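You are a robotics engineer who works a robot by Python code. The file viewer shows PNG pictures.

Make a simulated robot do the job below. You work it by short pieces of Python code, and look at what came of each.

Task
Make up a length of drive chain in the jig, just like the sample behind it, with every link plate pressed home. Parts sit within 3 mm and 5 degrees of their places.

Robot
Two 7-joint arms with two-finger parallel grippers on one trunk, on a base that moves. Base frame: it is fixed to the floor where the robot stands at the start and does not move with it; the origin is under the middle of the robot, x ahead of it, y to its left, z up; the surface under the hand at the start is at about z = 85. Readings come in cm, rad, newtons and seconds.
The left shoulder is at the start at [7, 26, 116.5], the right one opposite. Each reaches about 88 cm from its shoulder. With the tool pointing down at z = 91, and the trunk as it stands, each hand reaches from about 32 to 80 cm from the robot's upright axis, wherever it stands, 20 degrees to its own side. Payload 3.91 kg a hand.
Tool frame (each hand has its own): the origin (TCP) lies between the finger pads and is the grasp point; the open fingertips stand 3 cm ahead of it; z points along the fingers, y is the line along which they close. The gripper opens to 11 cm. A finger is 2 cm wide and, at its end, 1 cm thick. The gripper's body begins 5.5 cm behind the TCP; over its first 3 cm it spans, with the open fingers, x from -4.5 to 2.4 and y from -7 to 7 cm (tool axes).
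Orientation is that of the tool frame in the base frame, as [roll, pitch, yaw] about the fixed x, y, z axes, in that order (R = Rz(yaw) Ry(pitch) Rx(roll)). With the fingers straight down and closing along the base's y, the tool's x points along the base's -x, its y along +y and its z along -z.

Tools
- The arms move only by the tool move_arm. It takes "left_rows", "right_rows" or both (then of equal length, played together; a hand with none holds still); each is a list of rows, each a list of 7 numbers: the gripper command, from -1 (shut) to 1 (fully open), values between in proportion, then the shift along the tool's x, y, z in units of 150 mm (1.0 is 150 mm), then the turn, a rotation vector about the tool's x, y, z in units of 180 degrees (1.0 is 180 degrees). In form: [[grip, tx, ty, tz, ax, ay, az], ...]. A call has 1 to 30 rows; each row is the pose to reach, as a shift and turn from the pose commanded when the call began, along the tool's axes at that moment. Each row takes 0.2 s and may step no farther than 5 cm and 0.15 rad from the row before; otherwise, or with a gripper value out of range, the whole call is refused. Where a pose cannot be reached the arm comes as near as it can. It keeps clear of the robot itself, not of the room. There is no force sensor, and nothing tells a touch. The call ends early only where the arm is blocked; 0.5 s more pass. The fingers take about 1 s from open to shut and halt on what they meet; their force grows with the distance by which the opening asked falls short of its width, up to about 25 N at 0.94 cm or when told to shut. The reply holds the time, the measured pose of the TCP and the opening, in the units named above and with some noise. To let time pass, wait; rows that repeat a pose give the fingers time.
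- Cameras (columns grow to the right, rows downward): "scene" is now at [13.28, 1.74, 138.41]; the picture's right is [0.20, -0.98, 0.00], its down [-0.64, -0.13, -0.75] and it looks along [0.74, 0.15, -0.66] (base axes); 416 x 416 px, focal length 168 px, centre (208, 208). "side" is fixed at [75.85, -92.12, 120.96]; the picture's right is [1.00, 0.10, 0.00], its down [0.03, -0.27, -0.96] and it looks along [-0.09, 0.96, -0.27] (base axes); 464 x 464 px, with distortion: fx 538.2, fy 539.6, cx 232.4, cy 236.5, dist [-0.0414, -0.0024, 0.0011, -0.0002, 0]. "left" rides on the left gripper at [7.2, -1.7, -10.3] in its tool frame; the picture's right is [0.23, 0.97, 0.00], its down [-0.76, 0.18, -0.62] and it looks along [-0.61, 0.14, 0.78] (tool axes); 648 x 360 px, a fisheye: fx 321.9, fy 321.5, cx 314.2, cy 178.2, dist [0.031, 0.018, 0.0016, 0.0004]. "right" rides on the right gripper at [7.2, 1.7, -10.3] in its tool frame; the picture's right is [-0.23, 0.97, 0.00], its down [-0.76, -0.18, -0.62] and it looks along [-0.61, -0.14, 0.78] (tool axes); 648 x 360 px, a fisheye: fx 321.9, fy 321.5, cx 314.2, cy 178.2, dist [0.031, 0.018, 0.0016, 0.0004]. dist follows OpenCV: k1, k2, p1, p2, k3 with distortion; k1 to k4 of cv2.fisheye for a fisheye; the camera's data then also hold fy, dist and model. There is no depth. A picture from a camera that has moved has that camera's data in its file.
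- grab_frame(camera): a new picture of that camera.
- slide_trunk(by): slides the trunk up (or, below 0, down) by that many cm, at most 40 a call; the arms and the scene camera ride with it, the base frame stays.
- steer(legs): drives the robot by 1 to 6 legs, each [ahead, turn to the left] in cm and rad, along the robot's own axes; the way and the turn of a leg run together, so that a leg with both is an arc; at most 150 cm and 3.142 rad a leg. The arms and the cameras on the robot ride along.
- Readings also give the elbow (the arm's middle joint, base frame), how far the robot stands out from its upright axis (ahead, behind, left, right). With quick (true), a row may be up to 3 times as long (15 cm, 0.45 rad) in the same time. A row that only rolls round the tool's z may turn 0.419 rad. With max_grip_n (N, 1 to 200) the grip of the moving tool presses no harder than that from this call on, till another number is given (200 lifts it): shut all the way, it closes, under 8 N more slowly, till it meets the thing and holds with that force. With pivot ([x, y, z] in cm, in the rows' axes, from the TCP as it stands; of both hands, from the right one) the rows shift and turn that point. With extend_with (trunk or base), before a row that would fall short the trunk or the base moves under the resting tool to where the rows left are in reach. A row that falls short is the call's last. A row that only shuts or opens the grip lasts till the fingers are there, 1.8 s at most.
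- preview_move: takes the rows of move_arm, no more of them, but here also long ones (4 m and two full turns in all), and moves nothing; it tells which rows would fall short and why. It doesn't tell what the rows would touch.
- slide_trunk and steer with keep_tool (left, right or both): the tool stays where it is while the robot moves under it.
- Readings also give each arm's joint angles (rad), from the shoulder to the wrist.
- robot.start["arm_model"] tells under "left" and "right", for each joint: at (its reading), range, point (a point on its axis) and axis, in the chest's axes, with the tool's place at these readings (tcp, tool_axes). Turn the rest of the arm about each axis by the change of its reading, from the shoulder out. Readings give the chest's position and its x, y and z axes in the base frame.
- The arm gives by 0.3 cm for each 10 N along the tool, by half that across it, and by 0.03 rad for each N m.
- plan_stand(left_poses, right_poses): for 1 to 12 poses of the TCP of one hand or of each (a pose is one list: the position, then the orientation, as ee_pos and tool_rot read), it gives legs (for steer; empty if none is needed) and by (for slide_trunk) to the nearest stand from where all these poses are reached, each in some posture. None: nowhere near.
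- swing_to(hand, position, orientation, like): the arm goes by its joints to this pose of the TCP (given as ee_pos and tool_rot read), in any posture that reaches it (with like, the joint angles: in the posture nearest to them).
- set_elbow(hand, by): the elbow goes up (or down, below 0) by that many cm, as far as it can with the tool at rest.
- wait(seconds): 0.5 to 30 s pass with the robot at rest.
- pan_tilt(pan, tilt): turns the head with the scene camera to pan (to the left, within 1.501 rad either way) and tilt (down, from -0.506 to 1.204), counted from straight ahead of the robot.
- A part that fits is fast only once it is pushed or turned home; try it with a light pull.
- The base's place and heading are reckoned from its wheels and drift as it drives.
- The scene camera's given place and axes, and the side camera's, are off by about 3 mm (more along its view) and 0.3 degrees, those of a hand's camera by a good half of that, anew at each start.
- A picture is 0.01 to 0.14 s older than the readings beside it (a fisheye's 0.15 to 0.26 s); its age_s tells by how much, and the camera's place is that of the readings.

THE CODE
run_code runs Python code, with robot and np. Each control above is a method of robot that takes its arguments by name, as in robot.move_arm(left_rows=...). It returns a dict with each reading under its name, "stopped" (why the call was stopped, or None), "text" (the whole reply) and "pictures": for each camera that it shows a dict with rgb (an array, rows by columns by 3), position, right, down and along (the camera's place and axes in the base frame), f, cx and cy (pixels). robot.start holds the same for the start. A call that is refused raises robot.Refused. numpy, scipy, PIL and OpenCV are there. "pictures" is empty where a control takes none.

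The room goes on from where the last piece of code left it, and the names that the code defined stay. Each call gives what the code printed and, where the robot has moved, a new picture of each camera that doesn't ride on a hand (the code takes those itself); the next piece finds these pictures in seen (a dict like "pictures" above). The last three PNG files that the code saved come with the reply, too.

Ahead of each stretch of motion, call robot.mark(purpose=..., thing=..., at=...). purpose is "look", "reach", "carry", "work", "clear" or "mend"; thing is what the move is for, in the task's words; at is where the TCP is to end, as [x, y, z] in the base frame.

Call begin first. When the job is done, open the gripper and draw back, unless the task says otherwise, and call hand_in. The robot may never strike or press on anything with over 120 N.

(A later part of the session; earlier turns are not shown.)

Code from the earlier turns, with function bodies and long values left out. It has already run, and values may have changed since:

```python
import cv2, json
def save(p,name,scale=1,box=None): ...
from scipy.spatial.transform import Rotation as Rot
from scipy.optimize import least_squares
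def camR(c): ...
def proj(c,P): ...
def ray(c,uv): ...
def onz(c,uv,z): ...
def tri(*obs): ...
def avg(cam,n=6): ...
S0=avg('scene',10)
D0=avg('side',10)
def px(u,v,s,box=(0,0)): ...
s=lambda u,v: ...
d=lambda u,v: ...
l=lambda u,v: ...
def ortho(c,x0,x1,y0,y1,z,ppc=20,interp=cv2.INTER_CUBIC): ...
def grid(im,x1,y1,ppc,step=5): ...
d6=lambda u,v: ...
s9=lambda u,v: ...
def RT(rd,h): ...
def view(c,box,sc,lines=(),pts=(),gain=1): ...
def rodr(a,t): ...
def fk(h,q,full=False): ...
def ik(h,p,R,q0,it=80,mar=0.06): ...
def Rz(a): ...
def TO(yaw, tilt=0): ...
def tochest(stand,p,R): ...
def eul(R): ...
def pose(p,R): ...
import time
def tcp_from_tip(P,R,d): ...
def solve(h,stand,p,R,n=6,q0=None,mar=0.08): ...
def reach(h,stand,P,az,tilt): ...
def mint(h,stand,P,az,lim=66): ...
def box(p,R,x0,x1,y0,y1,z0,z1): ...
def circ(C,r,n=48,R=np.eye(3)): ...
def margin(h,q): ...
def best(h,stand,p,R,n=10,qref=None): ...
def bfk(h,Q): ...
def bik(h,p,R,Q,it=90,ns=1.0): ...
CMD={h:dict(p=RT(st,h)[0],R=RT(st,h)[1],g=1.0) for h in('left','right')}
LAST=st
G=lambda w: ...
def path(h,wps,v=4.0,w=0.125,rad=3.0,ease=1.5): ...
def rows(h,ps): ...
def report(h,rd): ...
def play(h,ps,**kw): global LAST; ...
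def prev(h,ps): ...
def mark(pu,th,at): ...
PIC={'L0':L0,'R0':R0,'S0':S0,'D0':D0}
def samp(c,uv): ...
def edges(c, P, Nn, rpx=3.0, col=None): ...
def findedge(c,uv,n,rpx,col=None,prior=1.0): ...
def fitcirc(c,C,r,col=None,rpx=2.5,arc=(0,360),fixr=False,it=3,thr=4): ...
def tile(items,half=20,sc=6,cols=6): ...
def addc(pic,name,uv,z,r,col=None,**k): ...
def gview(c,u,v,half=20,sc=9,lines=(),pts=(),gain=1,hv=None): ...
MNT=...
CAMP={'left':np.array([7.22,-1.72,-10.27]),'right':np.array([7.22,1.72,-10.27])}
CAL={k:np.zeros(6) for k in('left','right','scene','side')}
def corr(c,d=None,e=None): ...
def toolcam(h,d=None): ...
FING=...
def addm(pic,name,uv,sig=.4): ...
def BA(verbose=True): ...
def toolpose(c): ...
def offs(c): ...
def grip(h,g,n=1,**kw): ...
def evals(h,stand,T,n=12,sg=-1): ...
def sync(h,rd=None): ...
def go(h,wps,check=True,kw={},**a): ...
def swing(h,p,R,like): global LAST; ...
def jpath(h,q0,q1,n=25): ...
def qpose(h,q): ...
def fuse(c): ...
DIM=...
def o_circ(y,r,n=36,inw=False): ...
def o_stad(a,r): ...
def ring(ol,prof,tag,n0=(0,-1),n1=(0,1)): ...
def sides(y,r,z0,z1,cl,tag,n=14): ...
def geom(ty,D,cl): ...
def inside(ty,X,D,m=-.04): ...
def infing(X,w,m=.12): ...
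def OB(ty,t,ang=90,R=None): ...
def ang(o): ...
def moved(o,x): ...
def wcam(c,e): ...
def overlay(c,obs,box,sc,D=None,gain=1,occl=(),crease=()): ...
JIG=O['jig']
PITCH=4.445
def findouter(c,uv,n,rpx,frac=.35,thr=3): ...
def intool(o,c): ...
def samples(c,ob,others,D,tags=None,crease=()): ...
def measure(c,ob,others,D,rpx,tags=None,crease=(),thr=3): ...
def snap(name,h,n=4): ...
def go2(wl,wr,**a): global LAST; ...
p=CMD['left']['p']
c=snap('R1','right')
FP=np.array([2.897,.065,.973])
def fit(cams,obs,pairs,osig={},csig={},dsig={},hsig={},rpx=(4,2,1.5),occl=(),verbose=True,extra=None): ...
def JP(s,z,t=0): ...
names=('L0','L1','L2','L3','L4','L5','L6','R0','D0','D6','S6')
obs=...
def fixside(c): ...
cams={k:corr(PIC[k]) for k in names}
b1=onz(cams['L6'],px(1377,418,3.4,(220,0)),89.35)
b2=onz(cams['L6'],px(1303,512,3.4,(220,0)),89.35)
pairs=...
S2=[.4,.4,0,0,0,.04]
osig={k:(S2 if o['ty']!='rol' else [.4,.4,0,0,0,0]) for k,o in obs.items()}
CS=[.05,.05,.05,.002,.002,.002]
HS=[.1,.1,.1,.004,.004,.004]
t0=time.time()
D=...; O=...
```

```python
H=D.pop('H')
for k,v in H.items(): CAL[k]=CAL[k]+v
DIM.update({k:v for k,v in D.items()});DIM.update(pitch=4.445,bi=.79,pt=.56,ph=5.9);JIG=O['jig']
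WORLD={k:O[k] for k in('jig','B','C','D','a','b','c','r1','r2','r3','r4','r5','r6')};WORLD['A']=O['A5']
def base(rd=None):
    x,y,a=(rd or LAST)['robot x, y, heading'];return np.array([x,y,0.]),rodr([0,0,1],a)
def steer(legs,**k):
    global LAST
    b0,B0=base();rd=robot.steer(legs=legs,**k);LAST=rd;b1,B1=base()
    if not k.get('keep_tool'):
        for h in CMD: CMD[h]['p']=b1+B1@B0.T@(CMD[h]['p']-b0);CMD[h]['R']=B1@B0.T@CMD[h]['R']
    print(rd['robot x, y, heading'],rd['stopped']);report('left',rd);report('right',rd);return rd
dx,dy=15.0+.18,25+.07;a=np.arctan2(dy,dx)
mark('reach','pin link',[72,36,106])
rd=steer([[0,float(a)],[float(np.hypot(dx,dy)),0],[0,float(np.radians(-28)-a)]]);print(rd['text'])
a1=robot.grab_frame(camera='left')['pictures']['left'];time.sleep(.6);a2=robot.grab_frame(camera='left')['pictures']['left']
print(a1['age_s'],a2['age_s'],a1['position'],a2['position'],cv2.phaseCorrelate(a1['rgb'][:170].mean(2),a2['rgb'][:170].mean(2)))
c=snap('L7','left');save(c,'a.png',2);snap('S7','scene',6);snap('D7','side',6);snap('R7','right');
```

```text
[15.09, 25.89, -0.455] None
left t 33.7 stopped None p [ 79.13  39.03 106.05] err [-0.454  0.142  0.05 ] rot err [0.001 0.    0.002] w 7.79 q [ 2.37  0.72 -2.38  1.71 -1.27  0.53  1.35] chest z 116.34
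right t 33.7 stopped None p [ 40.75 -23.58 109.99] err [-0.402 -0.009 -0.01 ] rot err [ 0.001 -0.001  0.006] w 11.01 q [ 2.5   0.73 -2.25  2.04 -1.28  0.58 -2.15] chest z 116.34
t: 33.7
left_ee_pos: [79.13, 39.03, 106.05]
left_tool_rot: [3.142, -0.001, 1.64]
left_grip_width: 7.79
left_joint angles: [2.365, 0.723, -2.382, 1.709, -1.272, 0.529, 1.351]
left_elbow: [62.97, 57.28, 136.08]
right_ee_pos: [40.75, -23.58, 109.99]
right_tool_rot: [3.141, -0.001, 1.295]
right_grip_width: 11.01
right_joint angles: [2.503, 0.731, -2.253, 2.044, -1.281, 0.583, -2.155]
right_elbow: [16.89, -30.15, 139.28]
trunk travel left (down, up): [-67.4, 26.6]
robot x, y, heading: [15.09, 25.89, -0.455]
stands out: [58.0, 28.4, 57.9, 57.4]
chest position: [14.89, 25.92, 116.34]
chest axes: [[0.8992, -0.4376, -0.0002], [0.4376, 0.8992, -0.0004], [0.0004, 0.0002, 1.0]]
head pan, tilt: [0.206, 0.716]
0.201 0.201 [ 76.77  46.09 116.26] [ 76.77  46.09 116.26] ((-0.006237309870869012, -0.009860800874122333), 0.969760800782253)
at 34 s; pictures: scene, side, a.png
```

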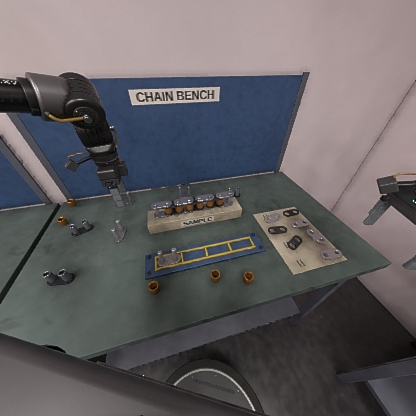

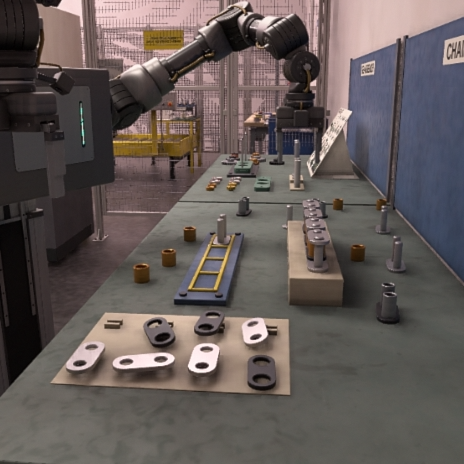

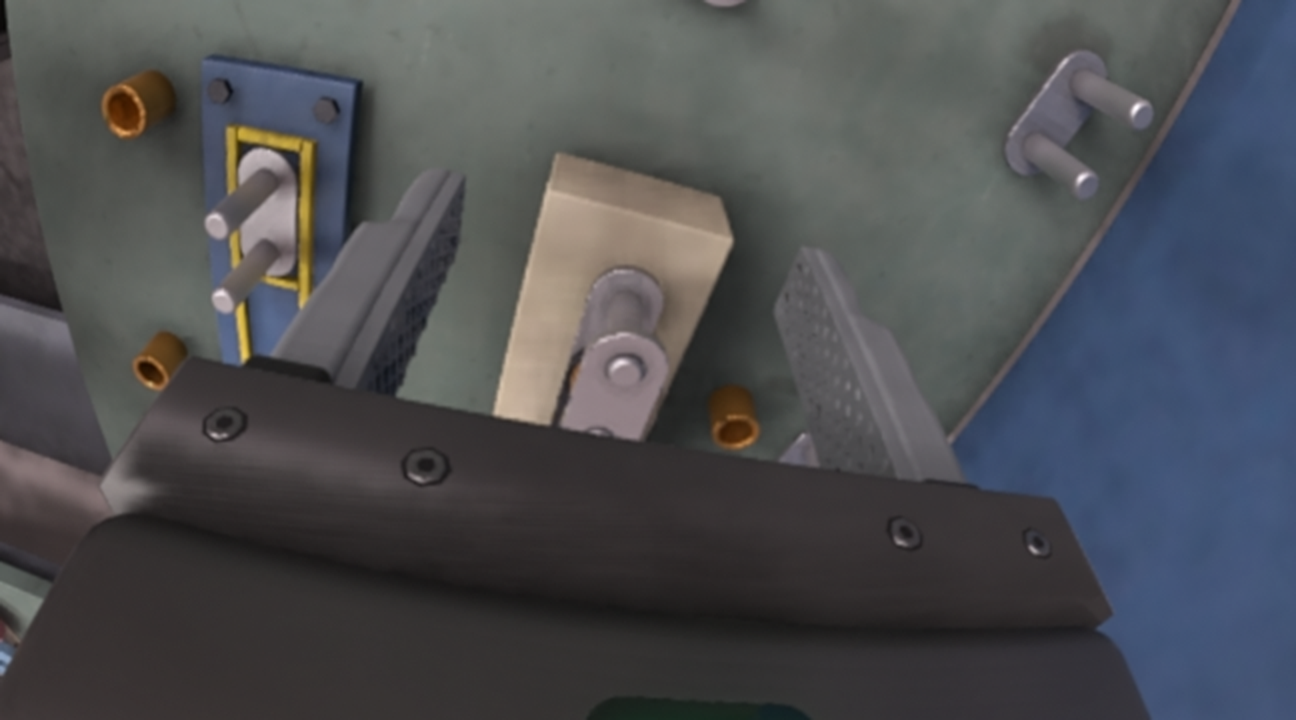

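```python
def blend(h,rd,k):
    p,R=RT(rd,h);c=CMD[h];c['p']=c['p']+k*(p-c['p']);c['R']=Rot.from_rotvec(k*Rot.from_matrix(R@c['R'].T).as_rotvec()).as_matrix()@c['R']
for h in CMD:
    pc,Rc=toolpose(dict(PIC['L7' if h=='left' else 'R7'],**PIC['L7' if h=='left' else 'R7']['raw']));p,R=RT(LAST,h)
    CMD[h]['p']=np.r_[(.7*p+.3*pc)[:2],CMD[h]['p'][2]];CMD[h]['R']=TO(np.degrees(np.arctan2(R[1,0]+Rc[1,0],R[0,0]+Rc[0,0])));print(h,CMD[h]['p'],pc,p)
def refuse(name):
    c=PIC[name];c.update(c['raw']);c['fused']=False;c['cmd']=dict(CMD[c['hand']]);return fuse(c)
refuse('L7');c=corr(PIC['L7'])
ob={k:WORLD[k] for k in('jig','A','C','r1','r2','r4')}
save(overlay(c,list(ob.values()),(30,0,600,240),2.5),'a.png')
print(onz(c,px(1140,114,2),90.9),onz(c,px(1086,183,2),90.9),[WORLD['C']['t']+WORLD['C']['R']@[0,s_*PITCH/2,0] for s_ in(1,-1)],onz(c,px(124,114,2),88),WORLD['r1']['t'])
```

```text
left [ 79.088  39.025 106.   ] [ 78.989  39.013 105.986] [ 79.13  39.03 106.05]
right [ 40.758 -23.514 110.   ] [ 40.776 -23.359 109.905] [ 40.75 -23.58 109.99]
[101.656  47.747  90.9  ] [100.935  43.447  90.9  ] [array([101.321,  47.276,  85.   ]), array([100.544,  42.9  ,  85.   ])] [53.472 31.992 88.   ] [52.895 31.696 85.   ]
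at 34 s; pictures: a.png
```

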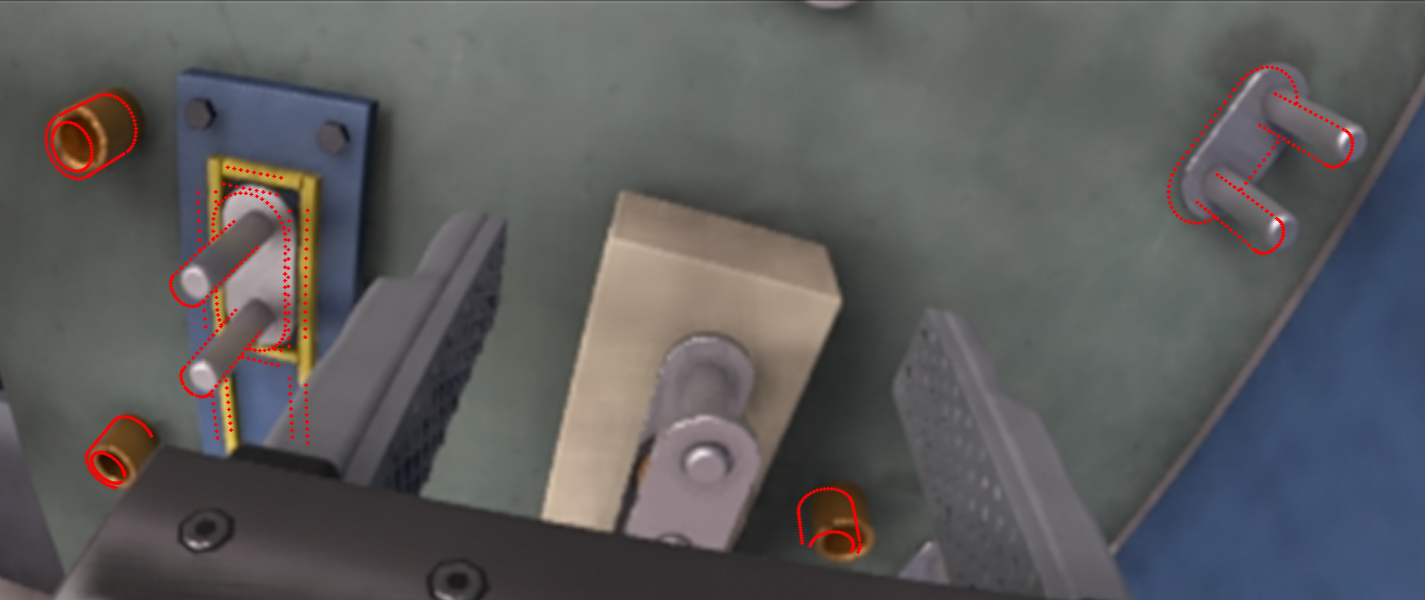

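```python
def regis(c,MAPo,keys,init,rpx=(4,2.5,1.5)):
    c0=wcam(c,np.r_[init,0,0,0,0])
    O,C,D=fit({'c':c0},{k:MAPo[k] for k in keys},[('c',k) for k in keys],csig={'c':[1,1,.05,.002,.002,.03]},rpx=rpx)
    c1=C['c'];dR=c['tR']@c1['tR'].T;a=Rot.from_matrix(dR).as_rotvec()[2];Rr=rodr([0,0,1],a)
    # keep the fitted place of what was seen, on the bench's level
    m=np.mean([MAPo[k]['t'] for k in keys],0);m2=c['tp']+dR@(m-c1['tp']);t=m2-Rr@m;print('turn',a,'shift',m2-m);t[2]=0
    return Rr,t,c1
def xf(o,Rr,t): return dict(o,R=Rr@o['R'],t=Rr@o['t']+t)
Rr,t,c1=regis(c,WORLD,list(ob),[-.5,-.35])
MAP={k:xf(o,Rr,t) for k,o in WORLD.items()};XF=[Rr,t]
def sidecam(name,n=8):
    c=snap(name,'side',n);fixside(c);c=corr(c);Rr,t=XF;c['position']=Rr@c['position']+t;c['right'],c['down'],c['along']=camR(c)@Rr.T;return c
JIG=MAP['jig']
for k,o in MAP.items(): print(k,o['t'],round(ang(o),1))
save(overlay(c1,list(ob.values()),(30,0,600,240),2.5),'a.png')
_play=play
def play(h,ps,k=.25,**kw):
    rd=_play(h,ps,**kw)
    if k: blend(h,rd,k)
    return rd
def go(h,wps,check=True,k=.25,kw={},**a):
    ps=path(h,wps,**a)
    if check:
        r=prev(h,ps)
        if 'every row is in reach' not in r['text']: print(r['text']);raise RuntimeError('preview')
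    return play(h,ps,k,**kw)
def grip(h,g,**kw):
    c=CMD[h];return play(h,[(c['p'],c['R'],g)],0.15,**kw)
def settle(h):
    global LAST
    LAST=robot.wait(seconds=.5);blend(h,LAST,.2)
B=MAP['B'];mark('reach','pin link',np.r_[B['t'][:2],90.5])
go('left',[dict(p=np.r_[B['t'][:2],96.5],R=TO(ang(B)+90))],v=3)
a1=robot.grab_frame(camera='left')['pictures']['left'];time.sleep(.6);a2=robot.grab_frame(camera='left')['pictures']['left'];settle('left')
c=corr(snap('L8','left'))
g=lambda a:a['rgb'][10:110,250:380].mean(2)
print(cv2.phaseCorrelate(g(a1),g(a2)),cv2.phaseCorrelate(g(a2),g(c)))
save(overlay(c,[B],(200,0,450,200),4),'b.png')
```

```text
c/jig 41 0.22 | c/A 147 0.30 | c/C 146 0.27 | c/r1 122 0.30 | c/r2 86 0.42 | c/r4 88 0.50
  cam c [-0.071 -0.106 -0.012] [ 0.4 -2.2 -0.1] sd [0.029 0.02  0.011]
turn 5.573399541716798e-05 shift [0.526 0.446 0.037]
jig [62.008 13.697 86.271] 90.6
B [79.583 45.593 85.   ] -12.2
C [101.457  45.536  85.   ] 79.9
D [99.231 16.103 85.   ] 83.5
a [64.187 61.498 85.   ] 81.9
b [85.784 61.196 85.   ] 111.3
c [93.365 -8.289 85.   ] 83.2
r1 [53.421 32.142 85.   ] 90.0
r2 [52.419 13.161 85.   ] 90.0
r3 [49.294  3.102 85.   ] 90.0
r4 [91.967 20.251 85.   ] 90.0
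r5 [92.048 69.961 85.   ] 90.0
r6 [105.129  70.596  85.   ] 90.0
A [61.875 26.974 86.268] 90.5
left t 35.9 stopped None p [79.45 45.68 96.5 ] err [-0.133  0.087  0.   ] rot err [-0.    -0.006  0.005] w 7.79 q [ 2.2   0.93 -2.37  1.76 -1.25  0.3   0.97] chest z 116.36
((0.5360840433500016, -0.014114908861820652), 0.9462331620003289) ((-0.08154783755682615, 0.24900371234090812), 0.9857373485467831)
at 36 s; pictures: scene, side, a.png, b.png
```

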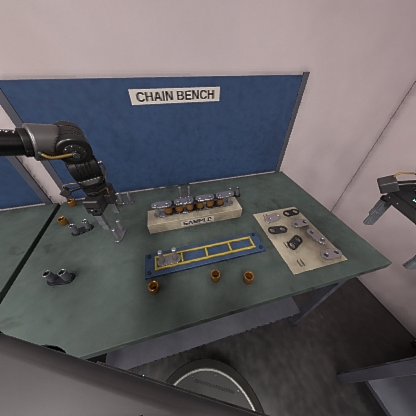

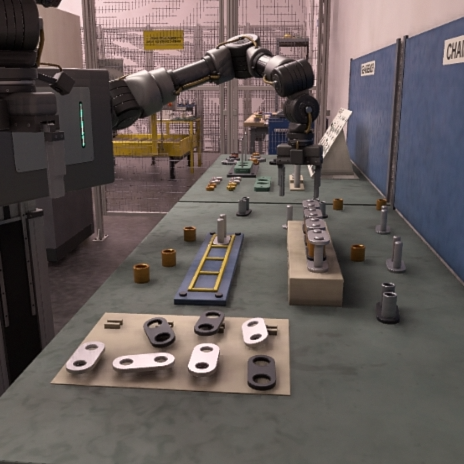

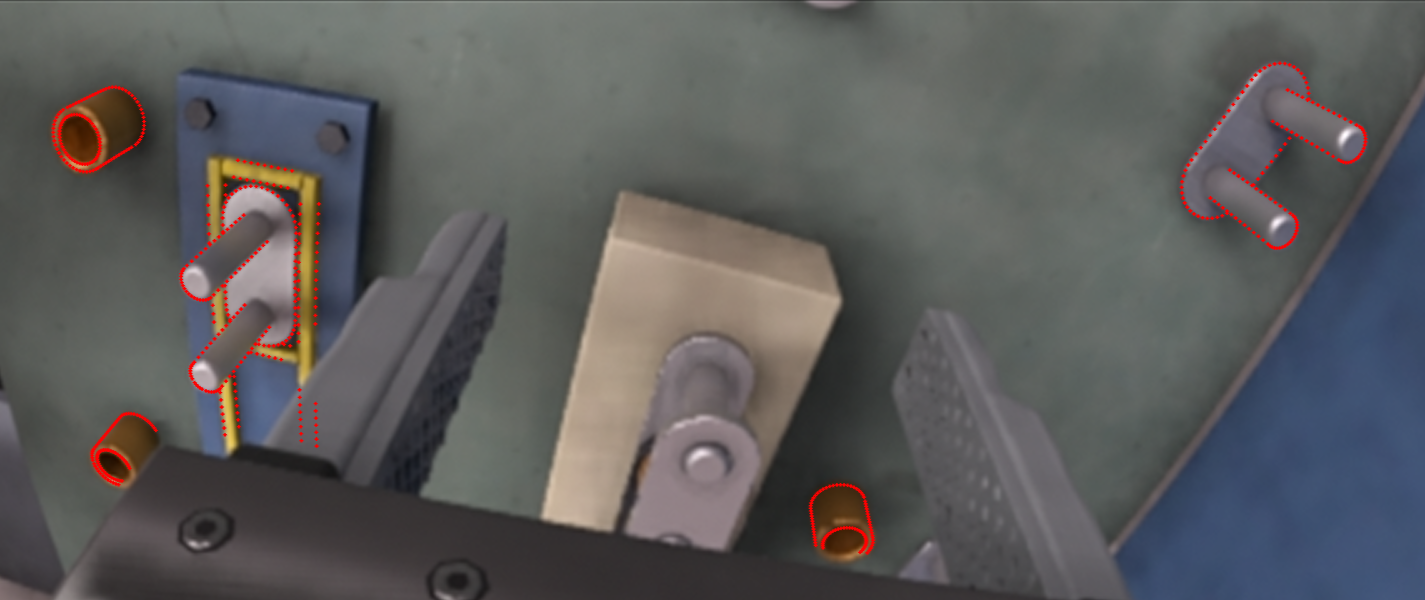

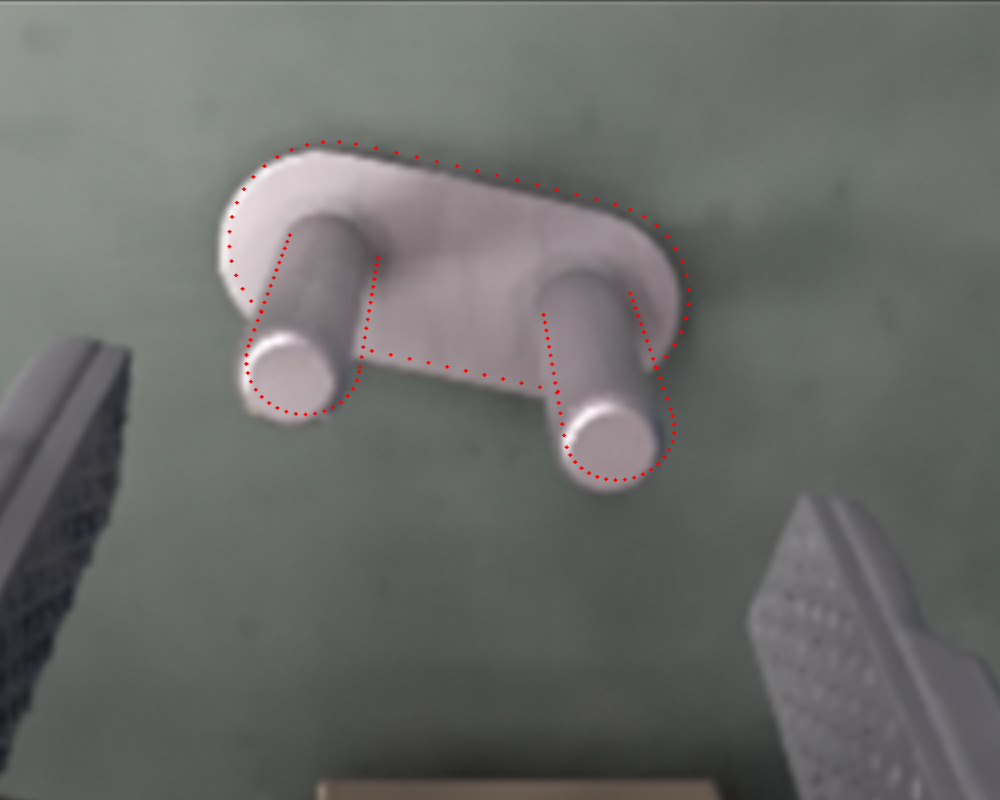

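```python
def snapc(name,h,sl=.8):
    time.sleep(sl);return corr(snap(name,h))
def locate(c,key,z=0.0):
    o=MAP[key];s=[.4,.4,z,0,0,.05 if o['ty']!='rol' else 0]
    O,C,D=fit({'c':c},{key:o},[('c',key)],{key:s},{'c':[0,0,.05,0,0,0]},rpx=(5,2.5,1.5));MAP[key]=O[key];return O[key],C['c']
def rel(h,c,p,R):
    # command that brings the tool (seen at c['tp'],c['tR']) to p,R
    return CMD[h]['p']+(np.array(p)-c['tp']),R@c['tR'].T@CMD[h]['R']
def around(c,o,hw=110,hh=85):
    u,v=proj(c,o['t']+[0,0,2 if o['ty'] in('pin','bush','rol') else 0])[0];v=max(v,hh);return (int(u)-hw,int(v)-hh,int(u)+hw,int(v)+hh)
B,c=locate(c,'B')
p,R=rel('left',c,np.r_[B['t'][:2],90.45],TO(ang(B)+90))
go('left',[dict(p=p,R=R)],v=2.2)
grip('left',-1)
c=snapc('L9','left',.3)
O,C,D=fit({'c':c},{'B':B},[('c','B')],{'B':[.2,.2,.02,.005,.005,.03]},{'c':[0,0,.05,0,0,0]},rpx=(3,2,1.5));HELD=intool(O['B'],C['c']);print(HELD)
save(overlay(C['c'],[O['B']],around(c,B),4),'a.png')
def toolfor(held,target):
    R=target['R']@held['R'].T;return target['t']-R@held['t'],R
def slot(ty,s,z,held=None,az=0):
    o=dict(ty=ty,t=JP(s*PITCH,z),R=JIG['R'].copy())
    if held is not None:
        R=toolfor(held,o)[1]
        if np.cos(np.arctan2(R[1,0],R[0,0])-np.radians(az))<0: o['R']=o['R']@Rz(180)
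    return o
FLOOR=86.24
tg=slot('pin',-3,FLOOR,HELD,0);p,R=toolfor(HELD,tg);print(p,R)
mark('carry','pin link',p)
p0=CMD['left']['p']
go('left',[dict(p=p0+[0,0,3],v=2.5),dict(p=[72,40,100.5]),dict(p=[66,16,100],R=TO(20)),dict(p=p+[0,1,5],R=R),dict(p=p+[0,0,1.8],v=2.2)])
settle('left');c=snapc('L10','left',0);save(c,'b.png',2)
```

```text
c/B 138 0.23
  B t [79.416 45.434 85.   ] ang -12.20 up [0. 0.] moved [-0.167 -0.158  0.   ] sd [0.006 0.012 0.   ]
  cam c [ 0.     0.    -0.022] [0. 0. 0.] sd [0.    0.    0.028]
left t 37.9 stopped None p [79.44 45.47 90.46] err [-0.011  0.079 -0.042] rot err [ 0.004  0.004 -0.002] w 7.79 q [ 2.02  0.95 -2.3   1.74 -1.19  0.2   0.97] chest z 116.37
left t 39.1 stopped None p [79.48 45.47 90.43] err [ 0.032  0.059 -0.062] rot err [ 0.003  0.003 -0.001] w 5.99 q [ 2.02  0.95 -2.3   1.74 -1.19  0.2   0.96] chest z 116.37
c/B 116 0.14
  B t [79.463 45.559 84.999] ang -12.08 up [ 0.003 -0.003] moved [ 0.047  0.125 -0.001] sd [0.008 0.01  0.019]
  cam c [0.    0.    0.004] [0. 0. 0.] sd [0.    0.    0.025]
{'ty': 'pin', 't': array([0.111, 0.015, 5.467]), 'R': array([[-1.   ,  0.005, -0.   ],
       [ 0.005,  1.   , -0.002],
       [ 0.   , -0.002, -1.   ]])}
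[62.035  0.366 91.708] [[ 1.     0.005 -0.   ]
 [ 0.005 -1.     0.002]
 [-0.    -0.002 -1.   ]]
left t 44.4 stopped None p [62.    0.6  93.67] err [-0.035  0.234  0.162] rot err [ 0.003  0.007 -0.   ] w 5.99 q [ 1.94 -0.15 -2.09  1.39 -1.06  0.46  0.45] chest z 116.39
at 45 s; pictures: scene, side, a.png, b.png
```

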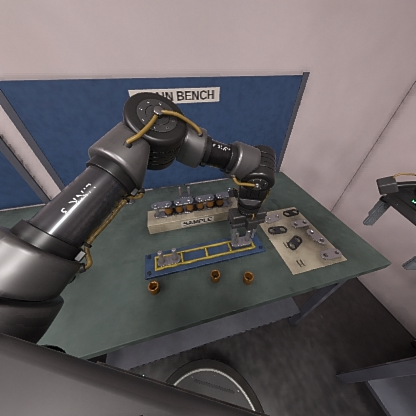

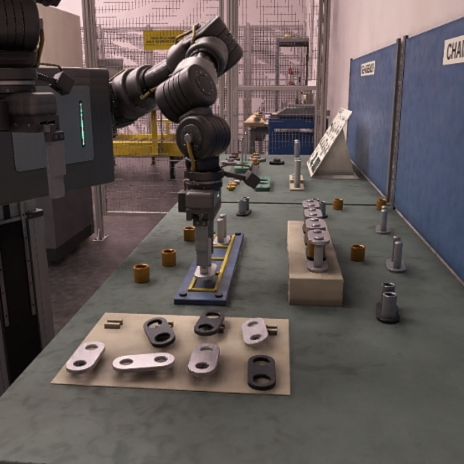

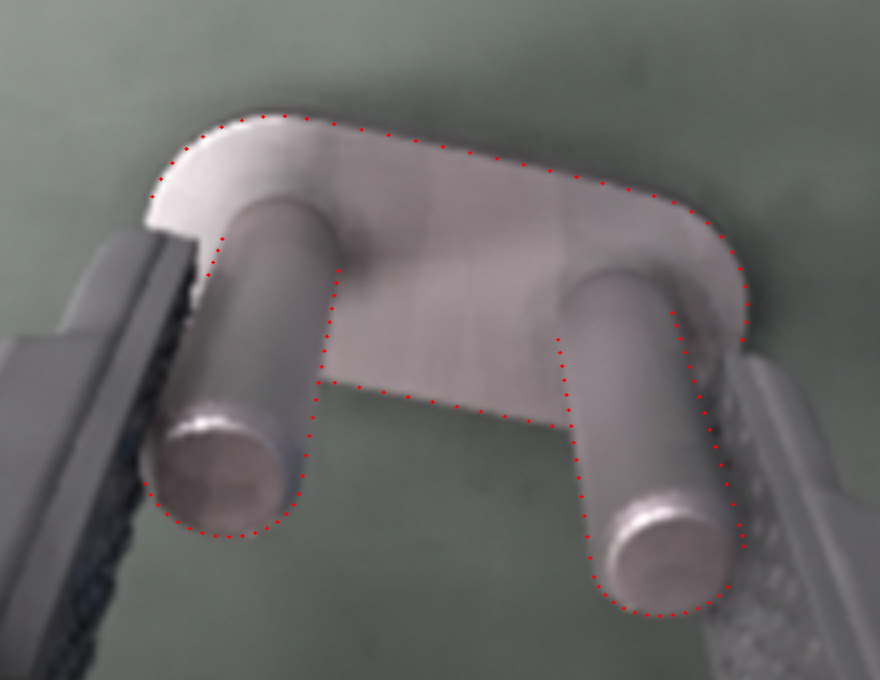

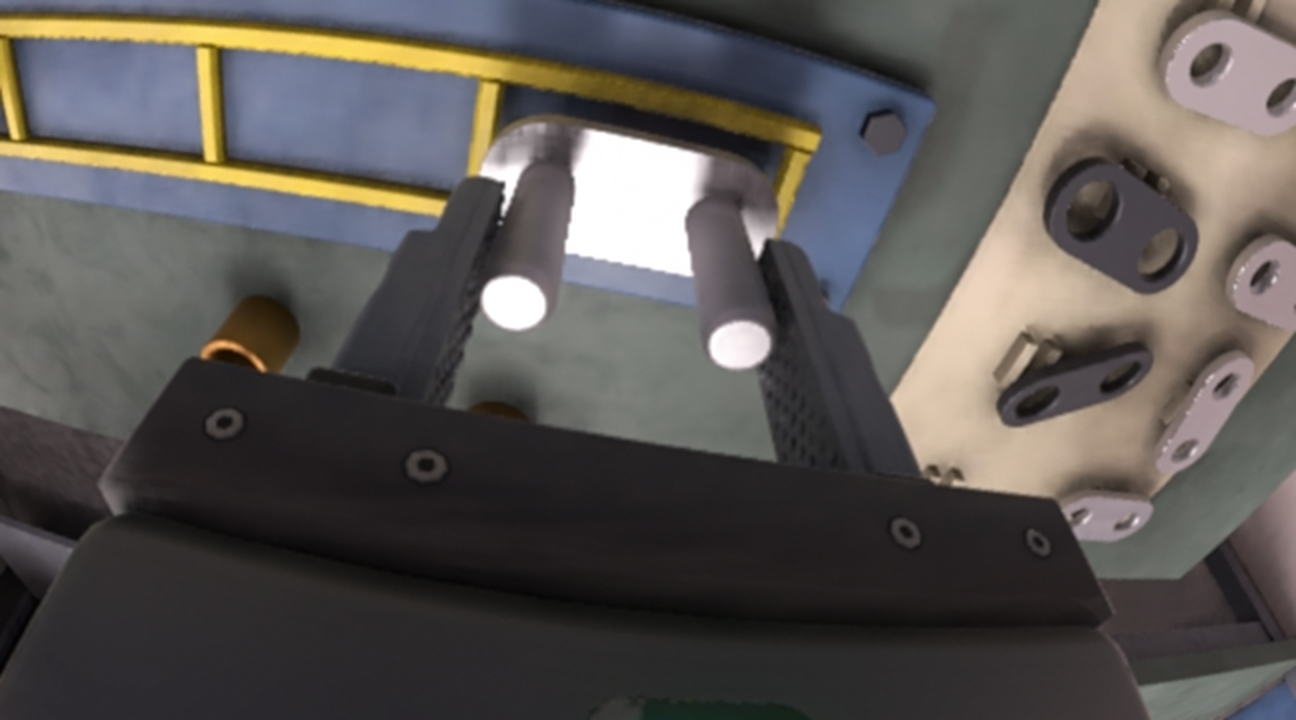

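```python
def inworld(o,c): return dict(o,t=c['tp']+c['tR']@o['t'],R=c['tR']@o['R'])
def aim(c,held,keys,hs=(.05,.05,.03,.005,.005,.01),show=True,rp=(5,2.5,1.5),tags=None):
    ob={k:MAP[k] for k in keys};hw=inworld(held,c);hw['m']=.15
    O,C,D=fit({'c':c},ob,[('c',k) for k in keys],csig={'c':[.2,.2,.1,.003,.003,.005]},rpx=rp,occl=[hw]);c1=C['c']
    hw=inworld(held,c1);O2,_,_=fit({'c':c1},{'h':hw},[('c','h',tags)],{'h':hs},rpx=(2,1.5,1.5),occl=list(ob.values()));h2=intool(O2['h'],c1)
    if show: save(overlay(c1,list(ob.values())+[O2['h']],(60,0,560,230),2.9),'a.png')
    return c1,h2
c1,h2=aim(c,HELD,['jig','r2']);print(h2['t'],HELD['t'],c1['tp']-CMD['left']['p'])
p,R=rel('left',c1,*toolfor(HELD,tg));print(p-CMD['left']['p'],Rot.from_matrix(R@CMD['left']['R'].T).as_rotvec())
d=sidecam('D10');save(overlay(d,[MAP['jig'],inworld(HELD,c1)],(175,240,245,305),12),'b.png')
```

```text
c/jig 108 0.23 | c/r2 47 0.14
  cam c [-0.024 -0.022  0.012] [ 2.3 -0.9 -2.4] sd [0.017 0.023 0.027]
c/h 118 0.37
  h t [62.044  0.442 88.132] ang -88.93 up [ 0.012 -0.002] moved [-0.038 -0.015 -0.023] sd [0.011 0.01  0.018]
[0.074 0.03  5.491] [0.111 0.015 5.467] [-0.035 -0.014  0.055]
[ 0.043 -0.071 -1.916] [-0.004 -0.004  0.003]
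at 45 s; pictures: a.png, b.png
```

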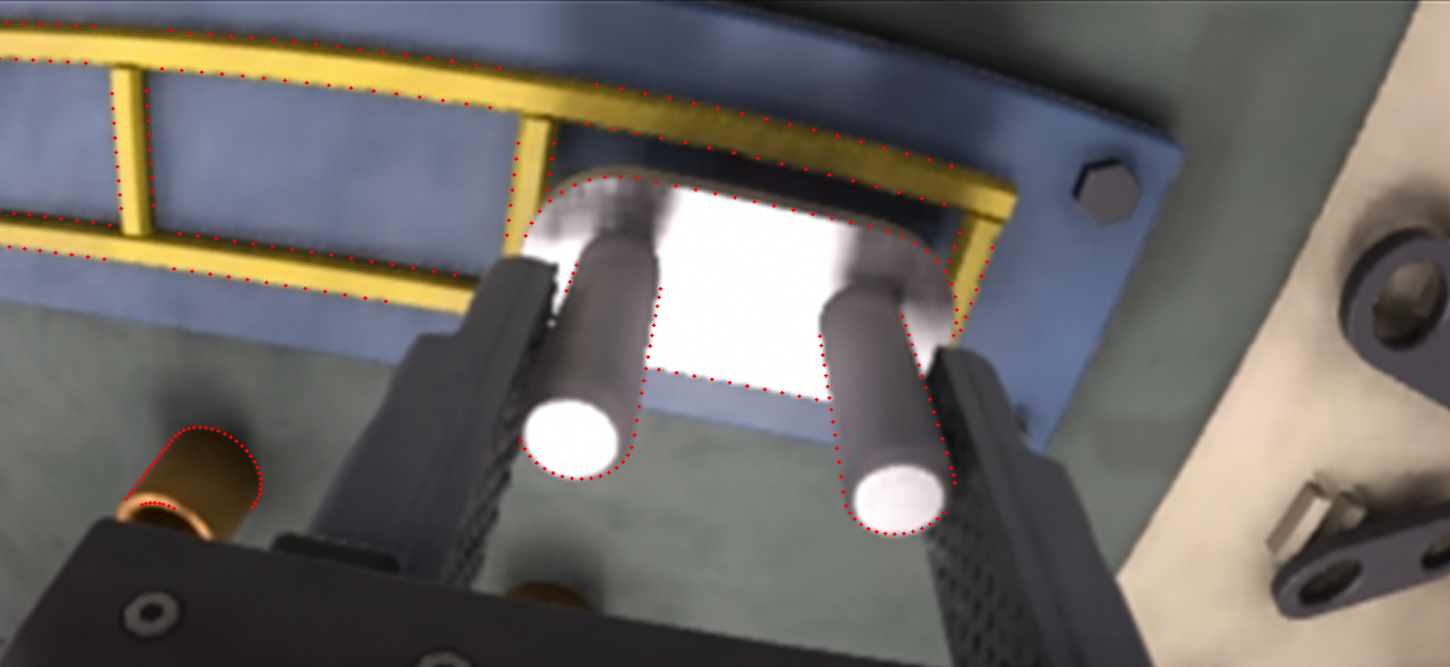

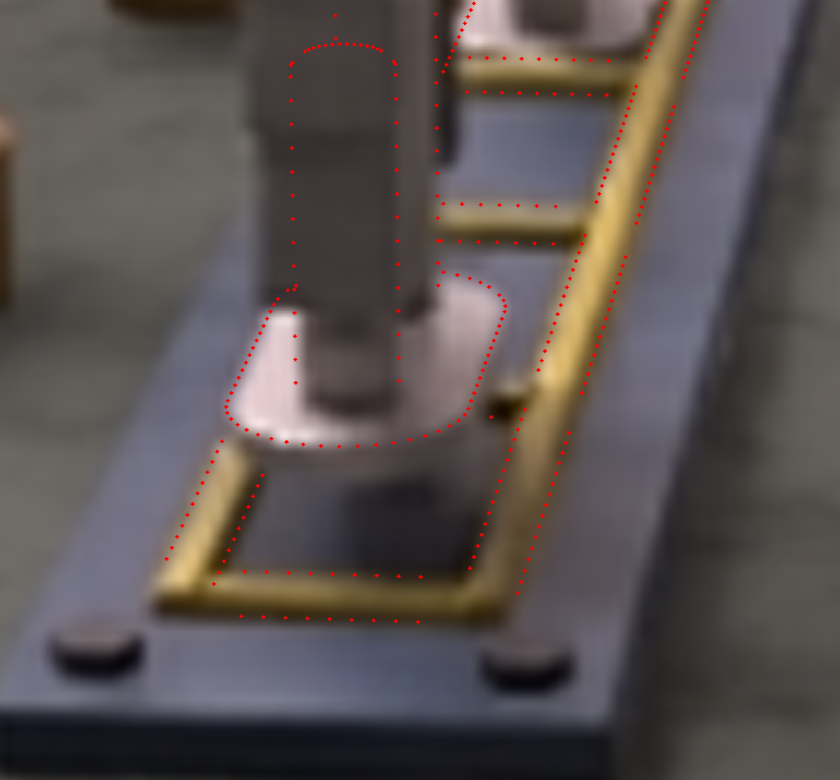

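```python
def boxpts(x0,x1,y0,y1,z0,z1,st=.5):
    g=[np.linspace(a,b,max(2,int(np.ceil((b-a)/st))+1)) for a,b in((x0,x1),(y0,y1),(z0,z1))];X=np.stack(np.meshgrid(*g,indexing='ij'),-1)
    m=np.zeros(X.shape[:3],bool);m[[0,-1]]=1;m[:,[0,-1]]=1;m[:,:,[0,-1]]=1;return X[m]
def gpts(h,w):
    P=[]
    for sg in(-1,1):
        for b in(boxpts(-1,1,w/2,w/2+1,.5,3),boxpts(-1.1,1.1,w/2,w/2+1.7,-5.5,.5)): P.append(b*[1,sg,1])
    P+=[boxpts(-4.5,2.4,-7,7,-11,-5.5,1.2),boxpts(6,10,CAMP[h][1]-2,CAMP[h][1]+2,-14,-9.7,1.5),boxpts(-5,5,-5,5,-24,-11,2.5)]
    return np.vstack(P)
def sdbox(X,c,hf): q=np.abs(X-c)-hf;return np.linalg.norm(np.maximum(q,0),axis=-1)+np.minimum(q.max(-1),0)
def sdob(o,X):
    L=(X-o['t'])@o['R'];x,y,z=L.T;a=PITCH/2;D=DIM
    def ex(d,h): q=np.stack([d,np.abs(z-h/2)-h/2],1);return np.linalg.norm(np.maximum(q,0),axis=1)+np.minimum(q.max(1),0)
    ty=o['ty']
    if ty=='jig': return sdbox(L,[0,0,-.35],[4.4,21.2,.9])
    if ty=='rol': return ex(np.hypot(x,y)-D['rr'],D['rh'])
    d=ex(np.hypot(x,np.maximum(np.abs(y)-a,0))-D['pw'],D['pt']);rp=np.hypot(x,np.abs(y)-a)
    if ty=='pin': d=np.minimum(d,ex(rp-D['pr'],D['ph']))
    if ty=='bush': d=np.minimum(d,ex(rp-D['br'],D['bh']))
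    return d
def opts(o):
    g=geom(o['ty'],DIM,np.array([30.,0,30]))[0][::3];return g@o['R'].T+o['t']
def clear(h,ps,held=None,skip=(),w=None,lim=1.5):
    c=CMD[h];pp=[(c['p'],c['R'],c['g'])]+list(ps);best={}
    for i in range(len(pp)-1):
        for f in(.5,1):
            p=pp[i][0]*(1-f)+pp[i+1][0]*f;R=Rot.from_matrix(np.array([pp[i][1],pp[i+1][1]])).mean([1-f+1e-9,f]).as_matrix()
            ww=w or (pp[i+1][2]+1)*5.5;X=gpts(h,ww)
            if held is not None: X=np.vstack([X,opts(held)])
            X=X@R.T+p;Xw=(X-XF[1])@XF[0]
            ds={'table':X[:,2]-85,'board':109.3-Xw[:,0],'post':sdbox(Xw,[109,74.5,110],[1.5,3.5,25]),'block':sdbox(Xw,[81,13.3,87.5],[5.3,20.5,2.6]),'sample':sdbox(Xw,[81.6,13.3,92.5],[2.2,18.3,3.6])}
            for k,o in MAP.items():
                if k not in skip and np.linalg.norm((o['t']-p)[:2])<(45 if k=='jig' else 20): ds[k]=sdob(o,X)
            for k,d in ds.items():
                if d.min()<best.get(k,(lim,))[0]: best[k]=(round(float(d.min()),2),i+1)
    return best
def go(h,wps,held=None,skip=(),k=.25,kw={},minc=.15,dry=False,w_=None,**a):
    ps=path(h,wps,**a);r=prev(h,ps);cl=clear(h,ps,held,skip,w_ or (LAST[h+'_grip_width'] if held is not None else None));print(len(ps),'rows; near:',cl)
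    if 'every row is in reach' not in r['text']:
        print(r['text'])
        if not dry: raise RuntimeError('preview')
    if dry: return ps
    if cl and min(v[0] for v in cl.values())<minc: raise RuntimeError('clearance')
    return play(h,ps,k,**kw)
def gpose(o,az,tilt,zc,d):
    R=TO(az,tilt);return np.r_[o['t'][:2],o['t'][2]+zc]-R[:,2]*d,R
go('left',[dict(p=p,R=R)],HELD,('jig','B'),v=.7,k=0)
c=snapc('L11','left',.4);save(view(c,(200,30,470,200),4.5),'a.png')
mark('clear','pin link',p+[0,0,5]);grip('left',G(7.2));MAP['B']=tg
Dp=MAP['D'];pg,Rg=gpose(Dp,ang(Dp)-90,22,4.0,2.0)
mark('reach','pin link',pg);p0=CMD['left']['p']
wD=[dict(p=p0+[0,0,4.5],v=3),dict(p=[74,6,102.5],g=G(7.8)),dict(p=[90,13,102.5],R=Rg),dict(p=pg+[-.5,0,5.5],v=3)]
go('left',wD,dry=True);
```

```text
5 rows; near: {'table': (1.17, 5)}
left t 46.1 stopped None p [62.12  0.39 91.79] err [0.05  0.009 0.137] rot err [ 0.004 -0.    -0.003] w 5.99 q [ 1.9  -0.16 -2.1   1.38 -1.05  0.43  0.45] chest z 116.4
left t 46.9 stopped None p [62.07  0.43 91.69] err [0.    0.049 0.037] rot err [-0.002 -0.    -0.003] w 7.16 q [ 1.9  -0.15 -2.1   1.39 -1.05  0.42  0.45] chest z 116.39
15 rows; near: {'B': (0.49, 2)}
at 47 s; pictures: scene, side, a.png
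```

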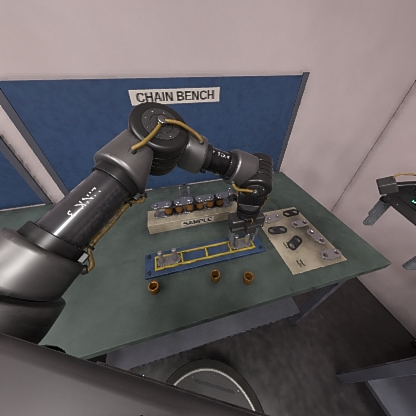

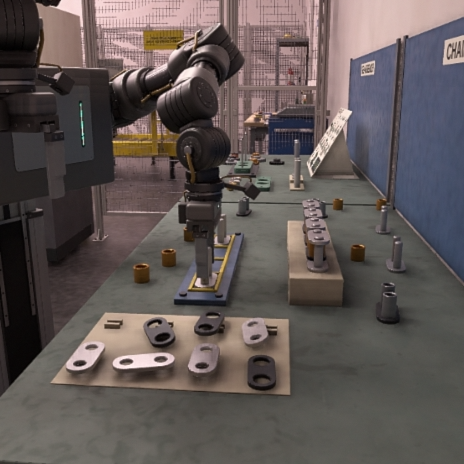

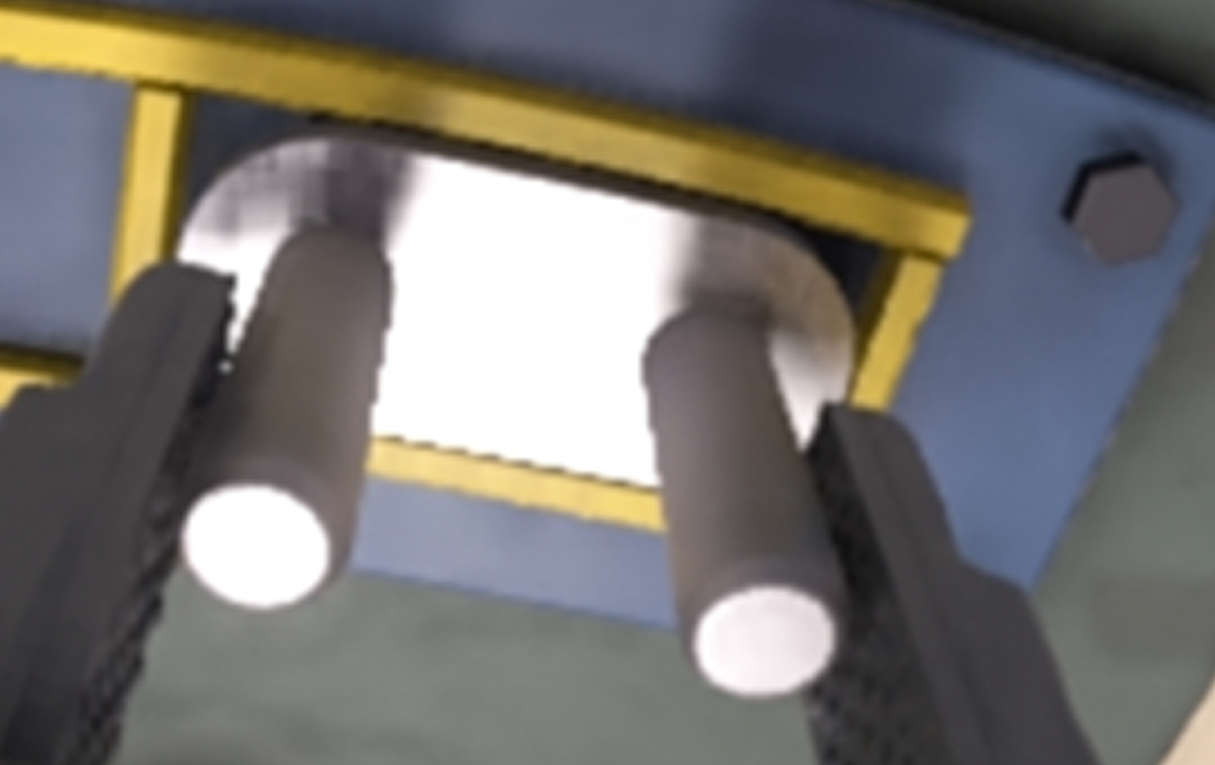

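```python
def trip(h,poses):
    ps=[];a=(CMD[h]['p'],CMD[h]['R'])
    for p,R in poses: ps.append((np.array(p,float),R,CMD[h]['g']))
    return robot.preview_move(**{h+'_rows':rows(h,ps)})['text']
Rp=TO(.6,22);pp=JP(-PITCH,FLOOR+4)-Rp[:,2]*2
print(trip('left',[(p0+[0,0,4.5],CMD['left']['R']),([90,13,102.5],Rg),(pg+[0,0,5],Rg),(pg,Rg),(pg+[-2,0,13],Rg),(pp+[6,0,12],Rp),(pp,Rp)]))
go('left',wD)
c=snapc('L12','left');Dp,c=locate(c,'D');save(overlay(c,[Dp],around(c,Dp),4),'a.png');save(c,'b.png',2)
```

```text
every row is in reach
15 rows; near: {'B': (0.49, 2)}
left t 50.7 stopped None p [97.81 16.12 96.49] err [-0.177 -0.069  0.136] rot err [0.001 0.002 0.004] w 7.76 q [ 1.74  0.03 -2.4   0.44 -1.03  0.52 -0.61] chest z 116.4
c/D 160 0.24
  D t [99.202 16.159 85.   ] ang 84.18 up [0. 0.] moved [-0.03   0.056  0.   ] sd [0.005 0.007 0.   ]
  cam c [0.    0.    0.008] [0. 0. 0.] sd [0.    0.    0.037]
at 51 s; pictures: scene, side, a.png, b.png
```

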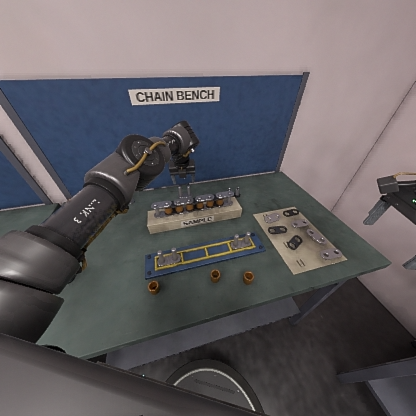

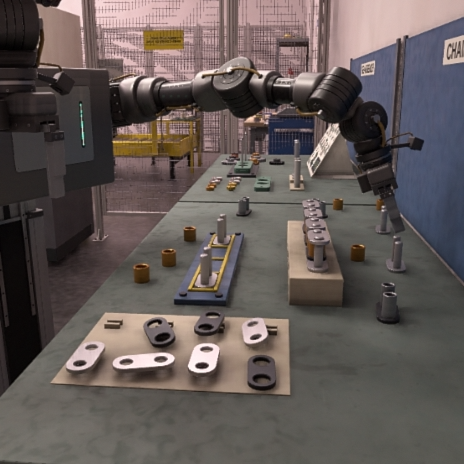

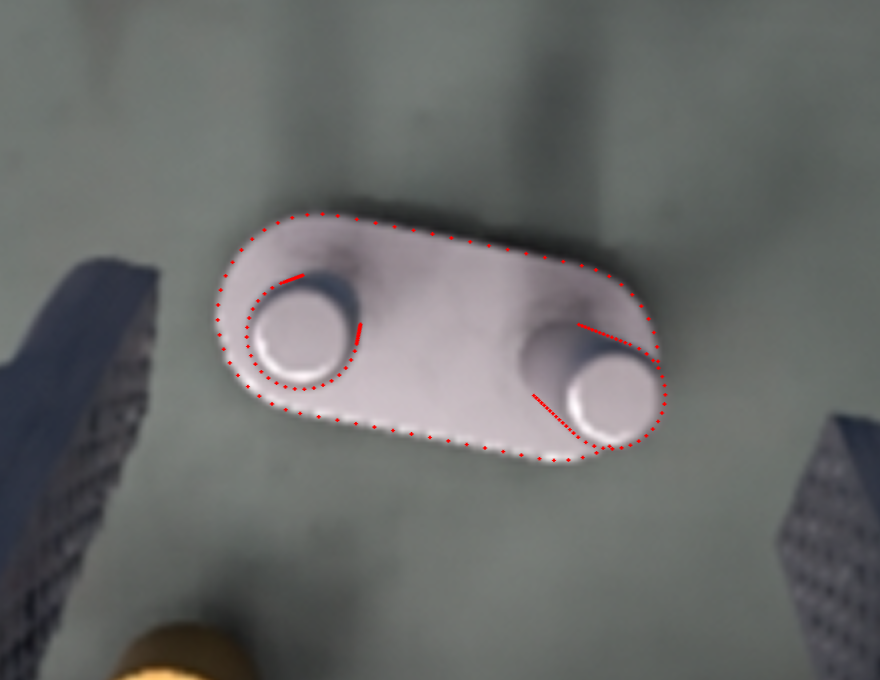

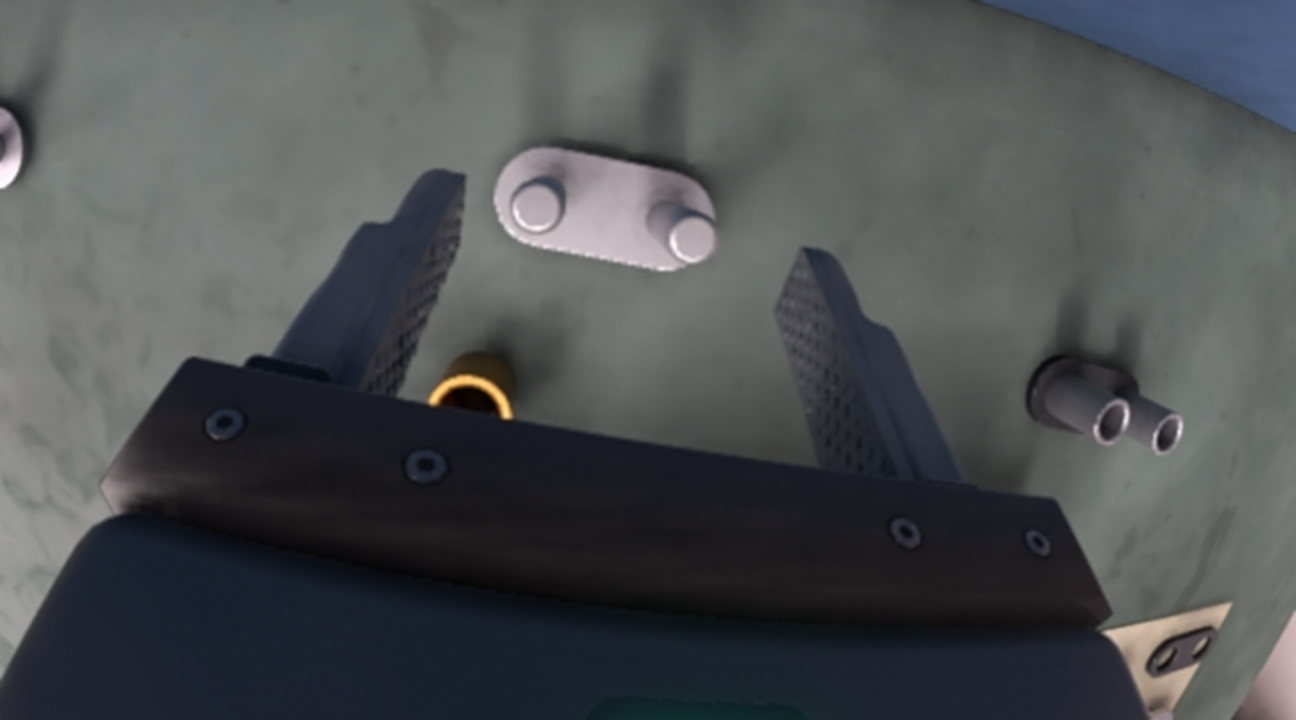

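```python
def pick(h,key,c,pg,Rg,name,v=2.2,fs=(.2,.2,.02,.005,.005,.03)):
    p,R=rel(h,c,pg,Rg);go(h,[dict(p=p,R=R)],skip=(key,),v=v);grip(h,-1)
    c=snapc(name,h,.3)
    O,C,D=fit({'c':c},{key:MAP[key]},[('c',key)],{key:fs},{'c':[0,0,.05,0,0,0]},rpx=(3,2,1.5));held=intool(O[key],C['c']);print('held',held['t'],held['R'][:,2],held['R'][:,1])
    save(overlay(C['c'],[O[key]],around(c,O[key]),4),'a.png');MAP.pop(key);return held
HELD=pick('left','D',c,*gpose(Dp,ang(Dp)-90,22,4.0,2.0),'L13')
tg=slot('pin',-1,FLOOR,HELD,0);p,R=toolfor(HELD,tg);print(p,R)
mark('carry','pin link',p);p0=CMD['left']['p']
go('left',[dict(p=p0+[0,0,2.5],v=2.5),dict(p=p0+[-4,0,12.5]),dict(p=[76,12,104],R=R),dict(p=p+[1.5,0,7.5]),dict(p=p+[0,0,4.5],v=3),dict(p=p+[0,0,1.8],v=2)],HELD)
settle('left');c=snapc('L14','left',0)
c1,h2=aim(c,HELD,['jig','A','B']);print(h2['t'],HELD['t'],c1['tp']-CMD['left']['p'])
p,R=rel('left',c1,*toolfor(HELD,tg));print(p-CMD['left']['p'],Rot.from_matrix(R@CMD['left']['R'].T).as_rotvec())
```

```text
5 rows; near: {}
left t 52.1 stopped None p [98.43 16.16 90.92] err [-0.092 -0.13   0.145] rot err [-0.    -0.007  0.001] w 7.76 q [ 1.63  0.01 -2.46  0.36 -0.93  0.53 -0.55] chest z 116.4
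left t 53.9 stopped None p [98.46 16.14 90.94] err [-0.039 -0.118  0.128] rot err [ 0.    -0.004 -0.   ] w 5.95 q [ 1.62  0.   -2.48  0.35 -0.92  0.55 -0.55] chest z 116.4
c/D 132 0.17
  D t [99.247 16.096 85.006] ang 84.34 up [ 0.003 -0.001] moved [ 0.045 -0.063  0.006] sd [0.007 0.011 0.019]
  cam c [ 0.     0.    -0.037] [0. 0. 0.] sd [0.   0.   0.03]
held [-1.493 -0.011  5.692] [ 0.382  0.001 -0.924] [-0.003 -1.    -0.002]
[61.261  9.24  92.071] [[ 0.924  0.006  0.382]
 [ 0.006 -1.     0.002]
 [ 0.382  0.001 -0.924]]
16 rows; near: {'table': (0.42, 1), 'jig': (1.22, 16)}
left t 57.5 stopped None p [61.47  9.28 93.77] err [ 0.209  0.04  -0.101] rot err [-0.003 -0.002  0.002] w 5.95 q [ 2.04 -0.09 -2.1   1.94 -1.18 -0.01  0.84] chest z 116.5
c/jig 106 0.42 | c/A 109 0.14 | c/B 112 0.19
  cam c [ 0.023 -0.012 -0.142] [ 1.7 -1.4 -3.3] sd [0.008 0.022 0.011]
c/h 131 0.14
  h t [62.142  9.22  87.863] ang 90.40 up [-0.003 -0.001] moved [0.004 0.009 0.015] sd [0.006 0.012 0.021]
[-1.484 -0.02   5.68 ] [-1.493 -0.011  5.692] [ 0.022 -0.042 -0.162]
[-0.068  0.038 -1.606] [0.    0.003 0.002]
at 58 s; pictures: scene, side, a.png
```

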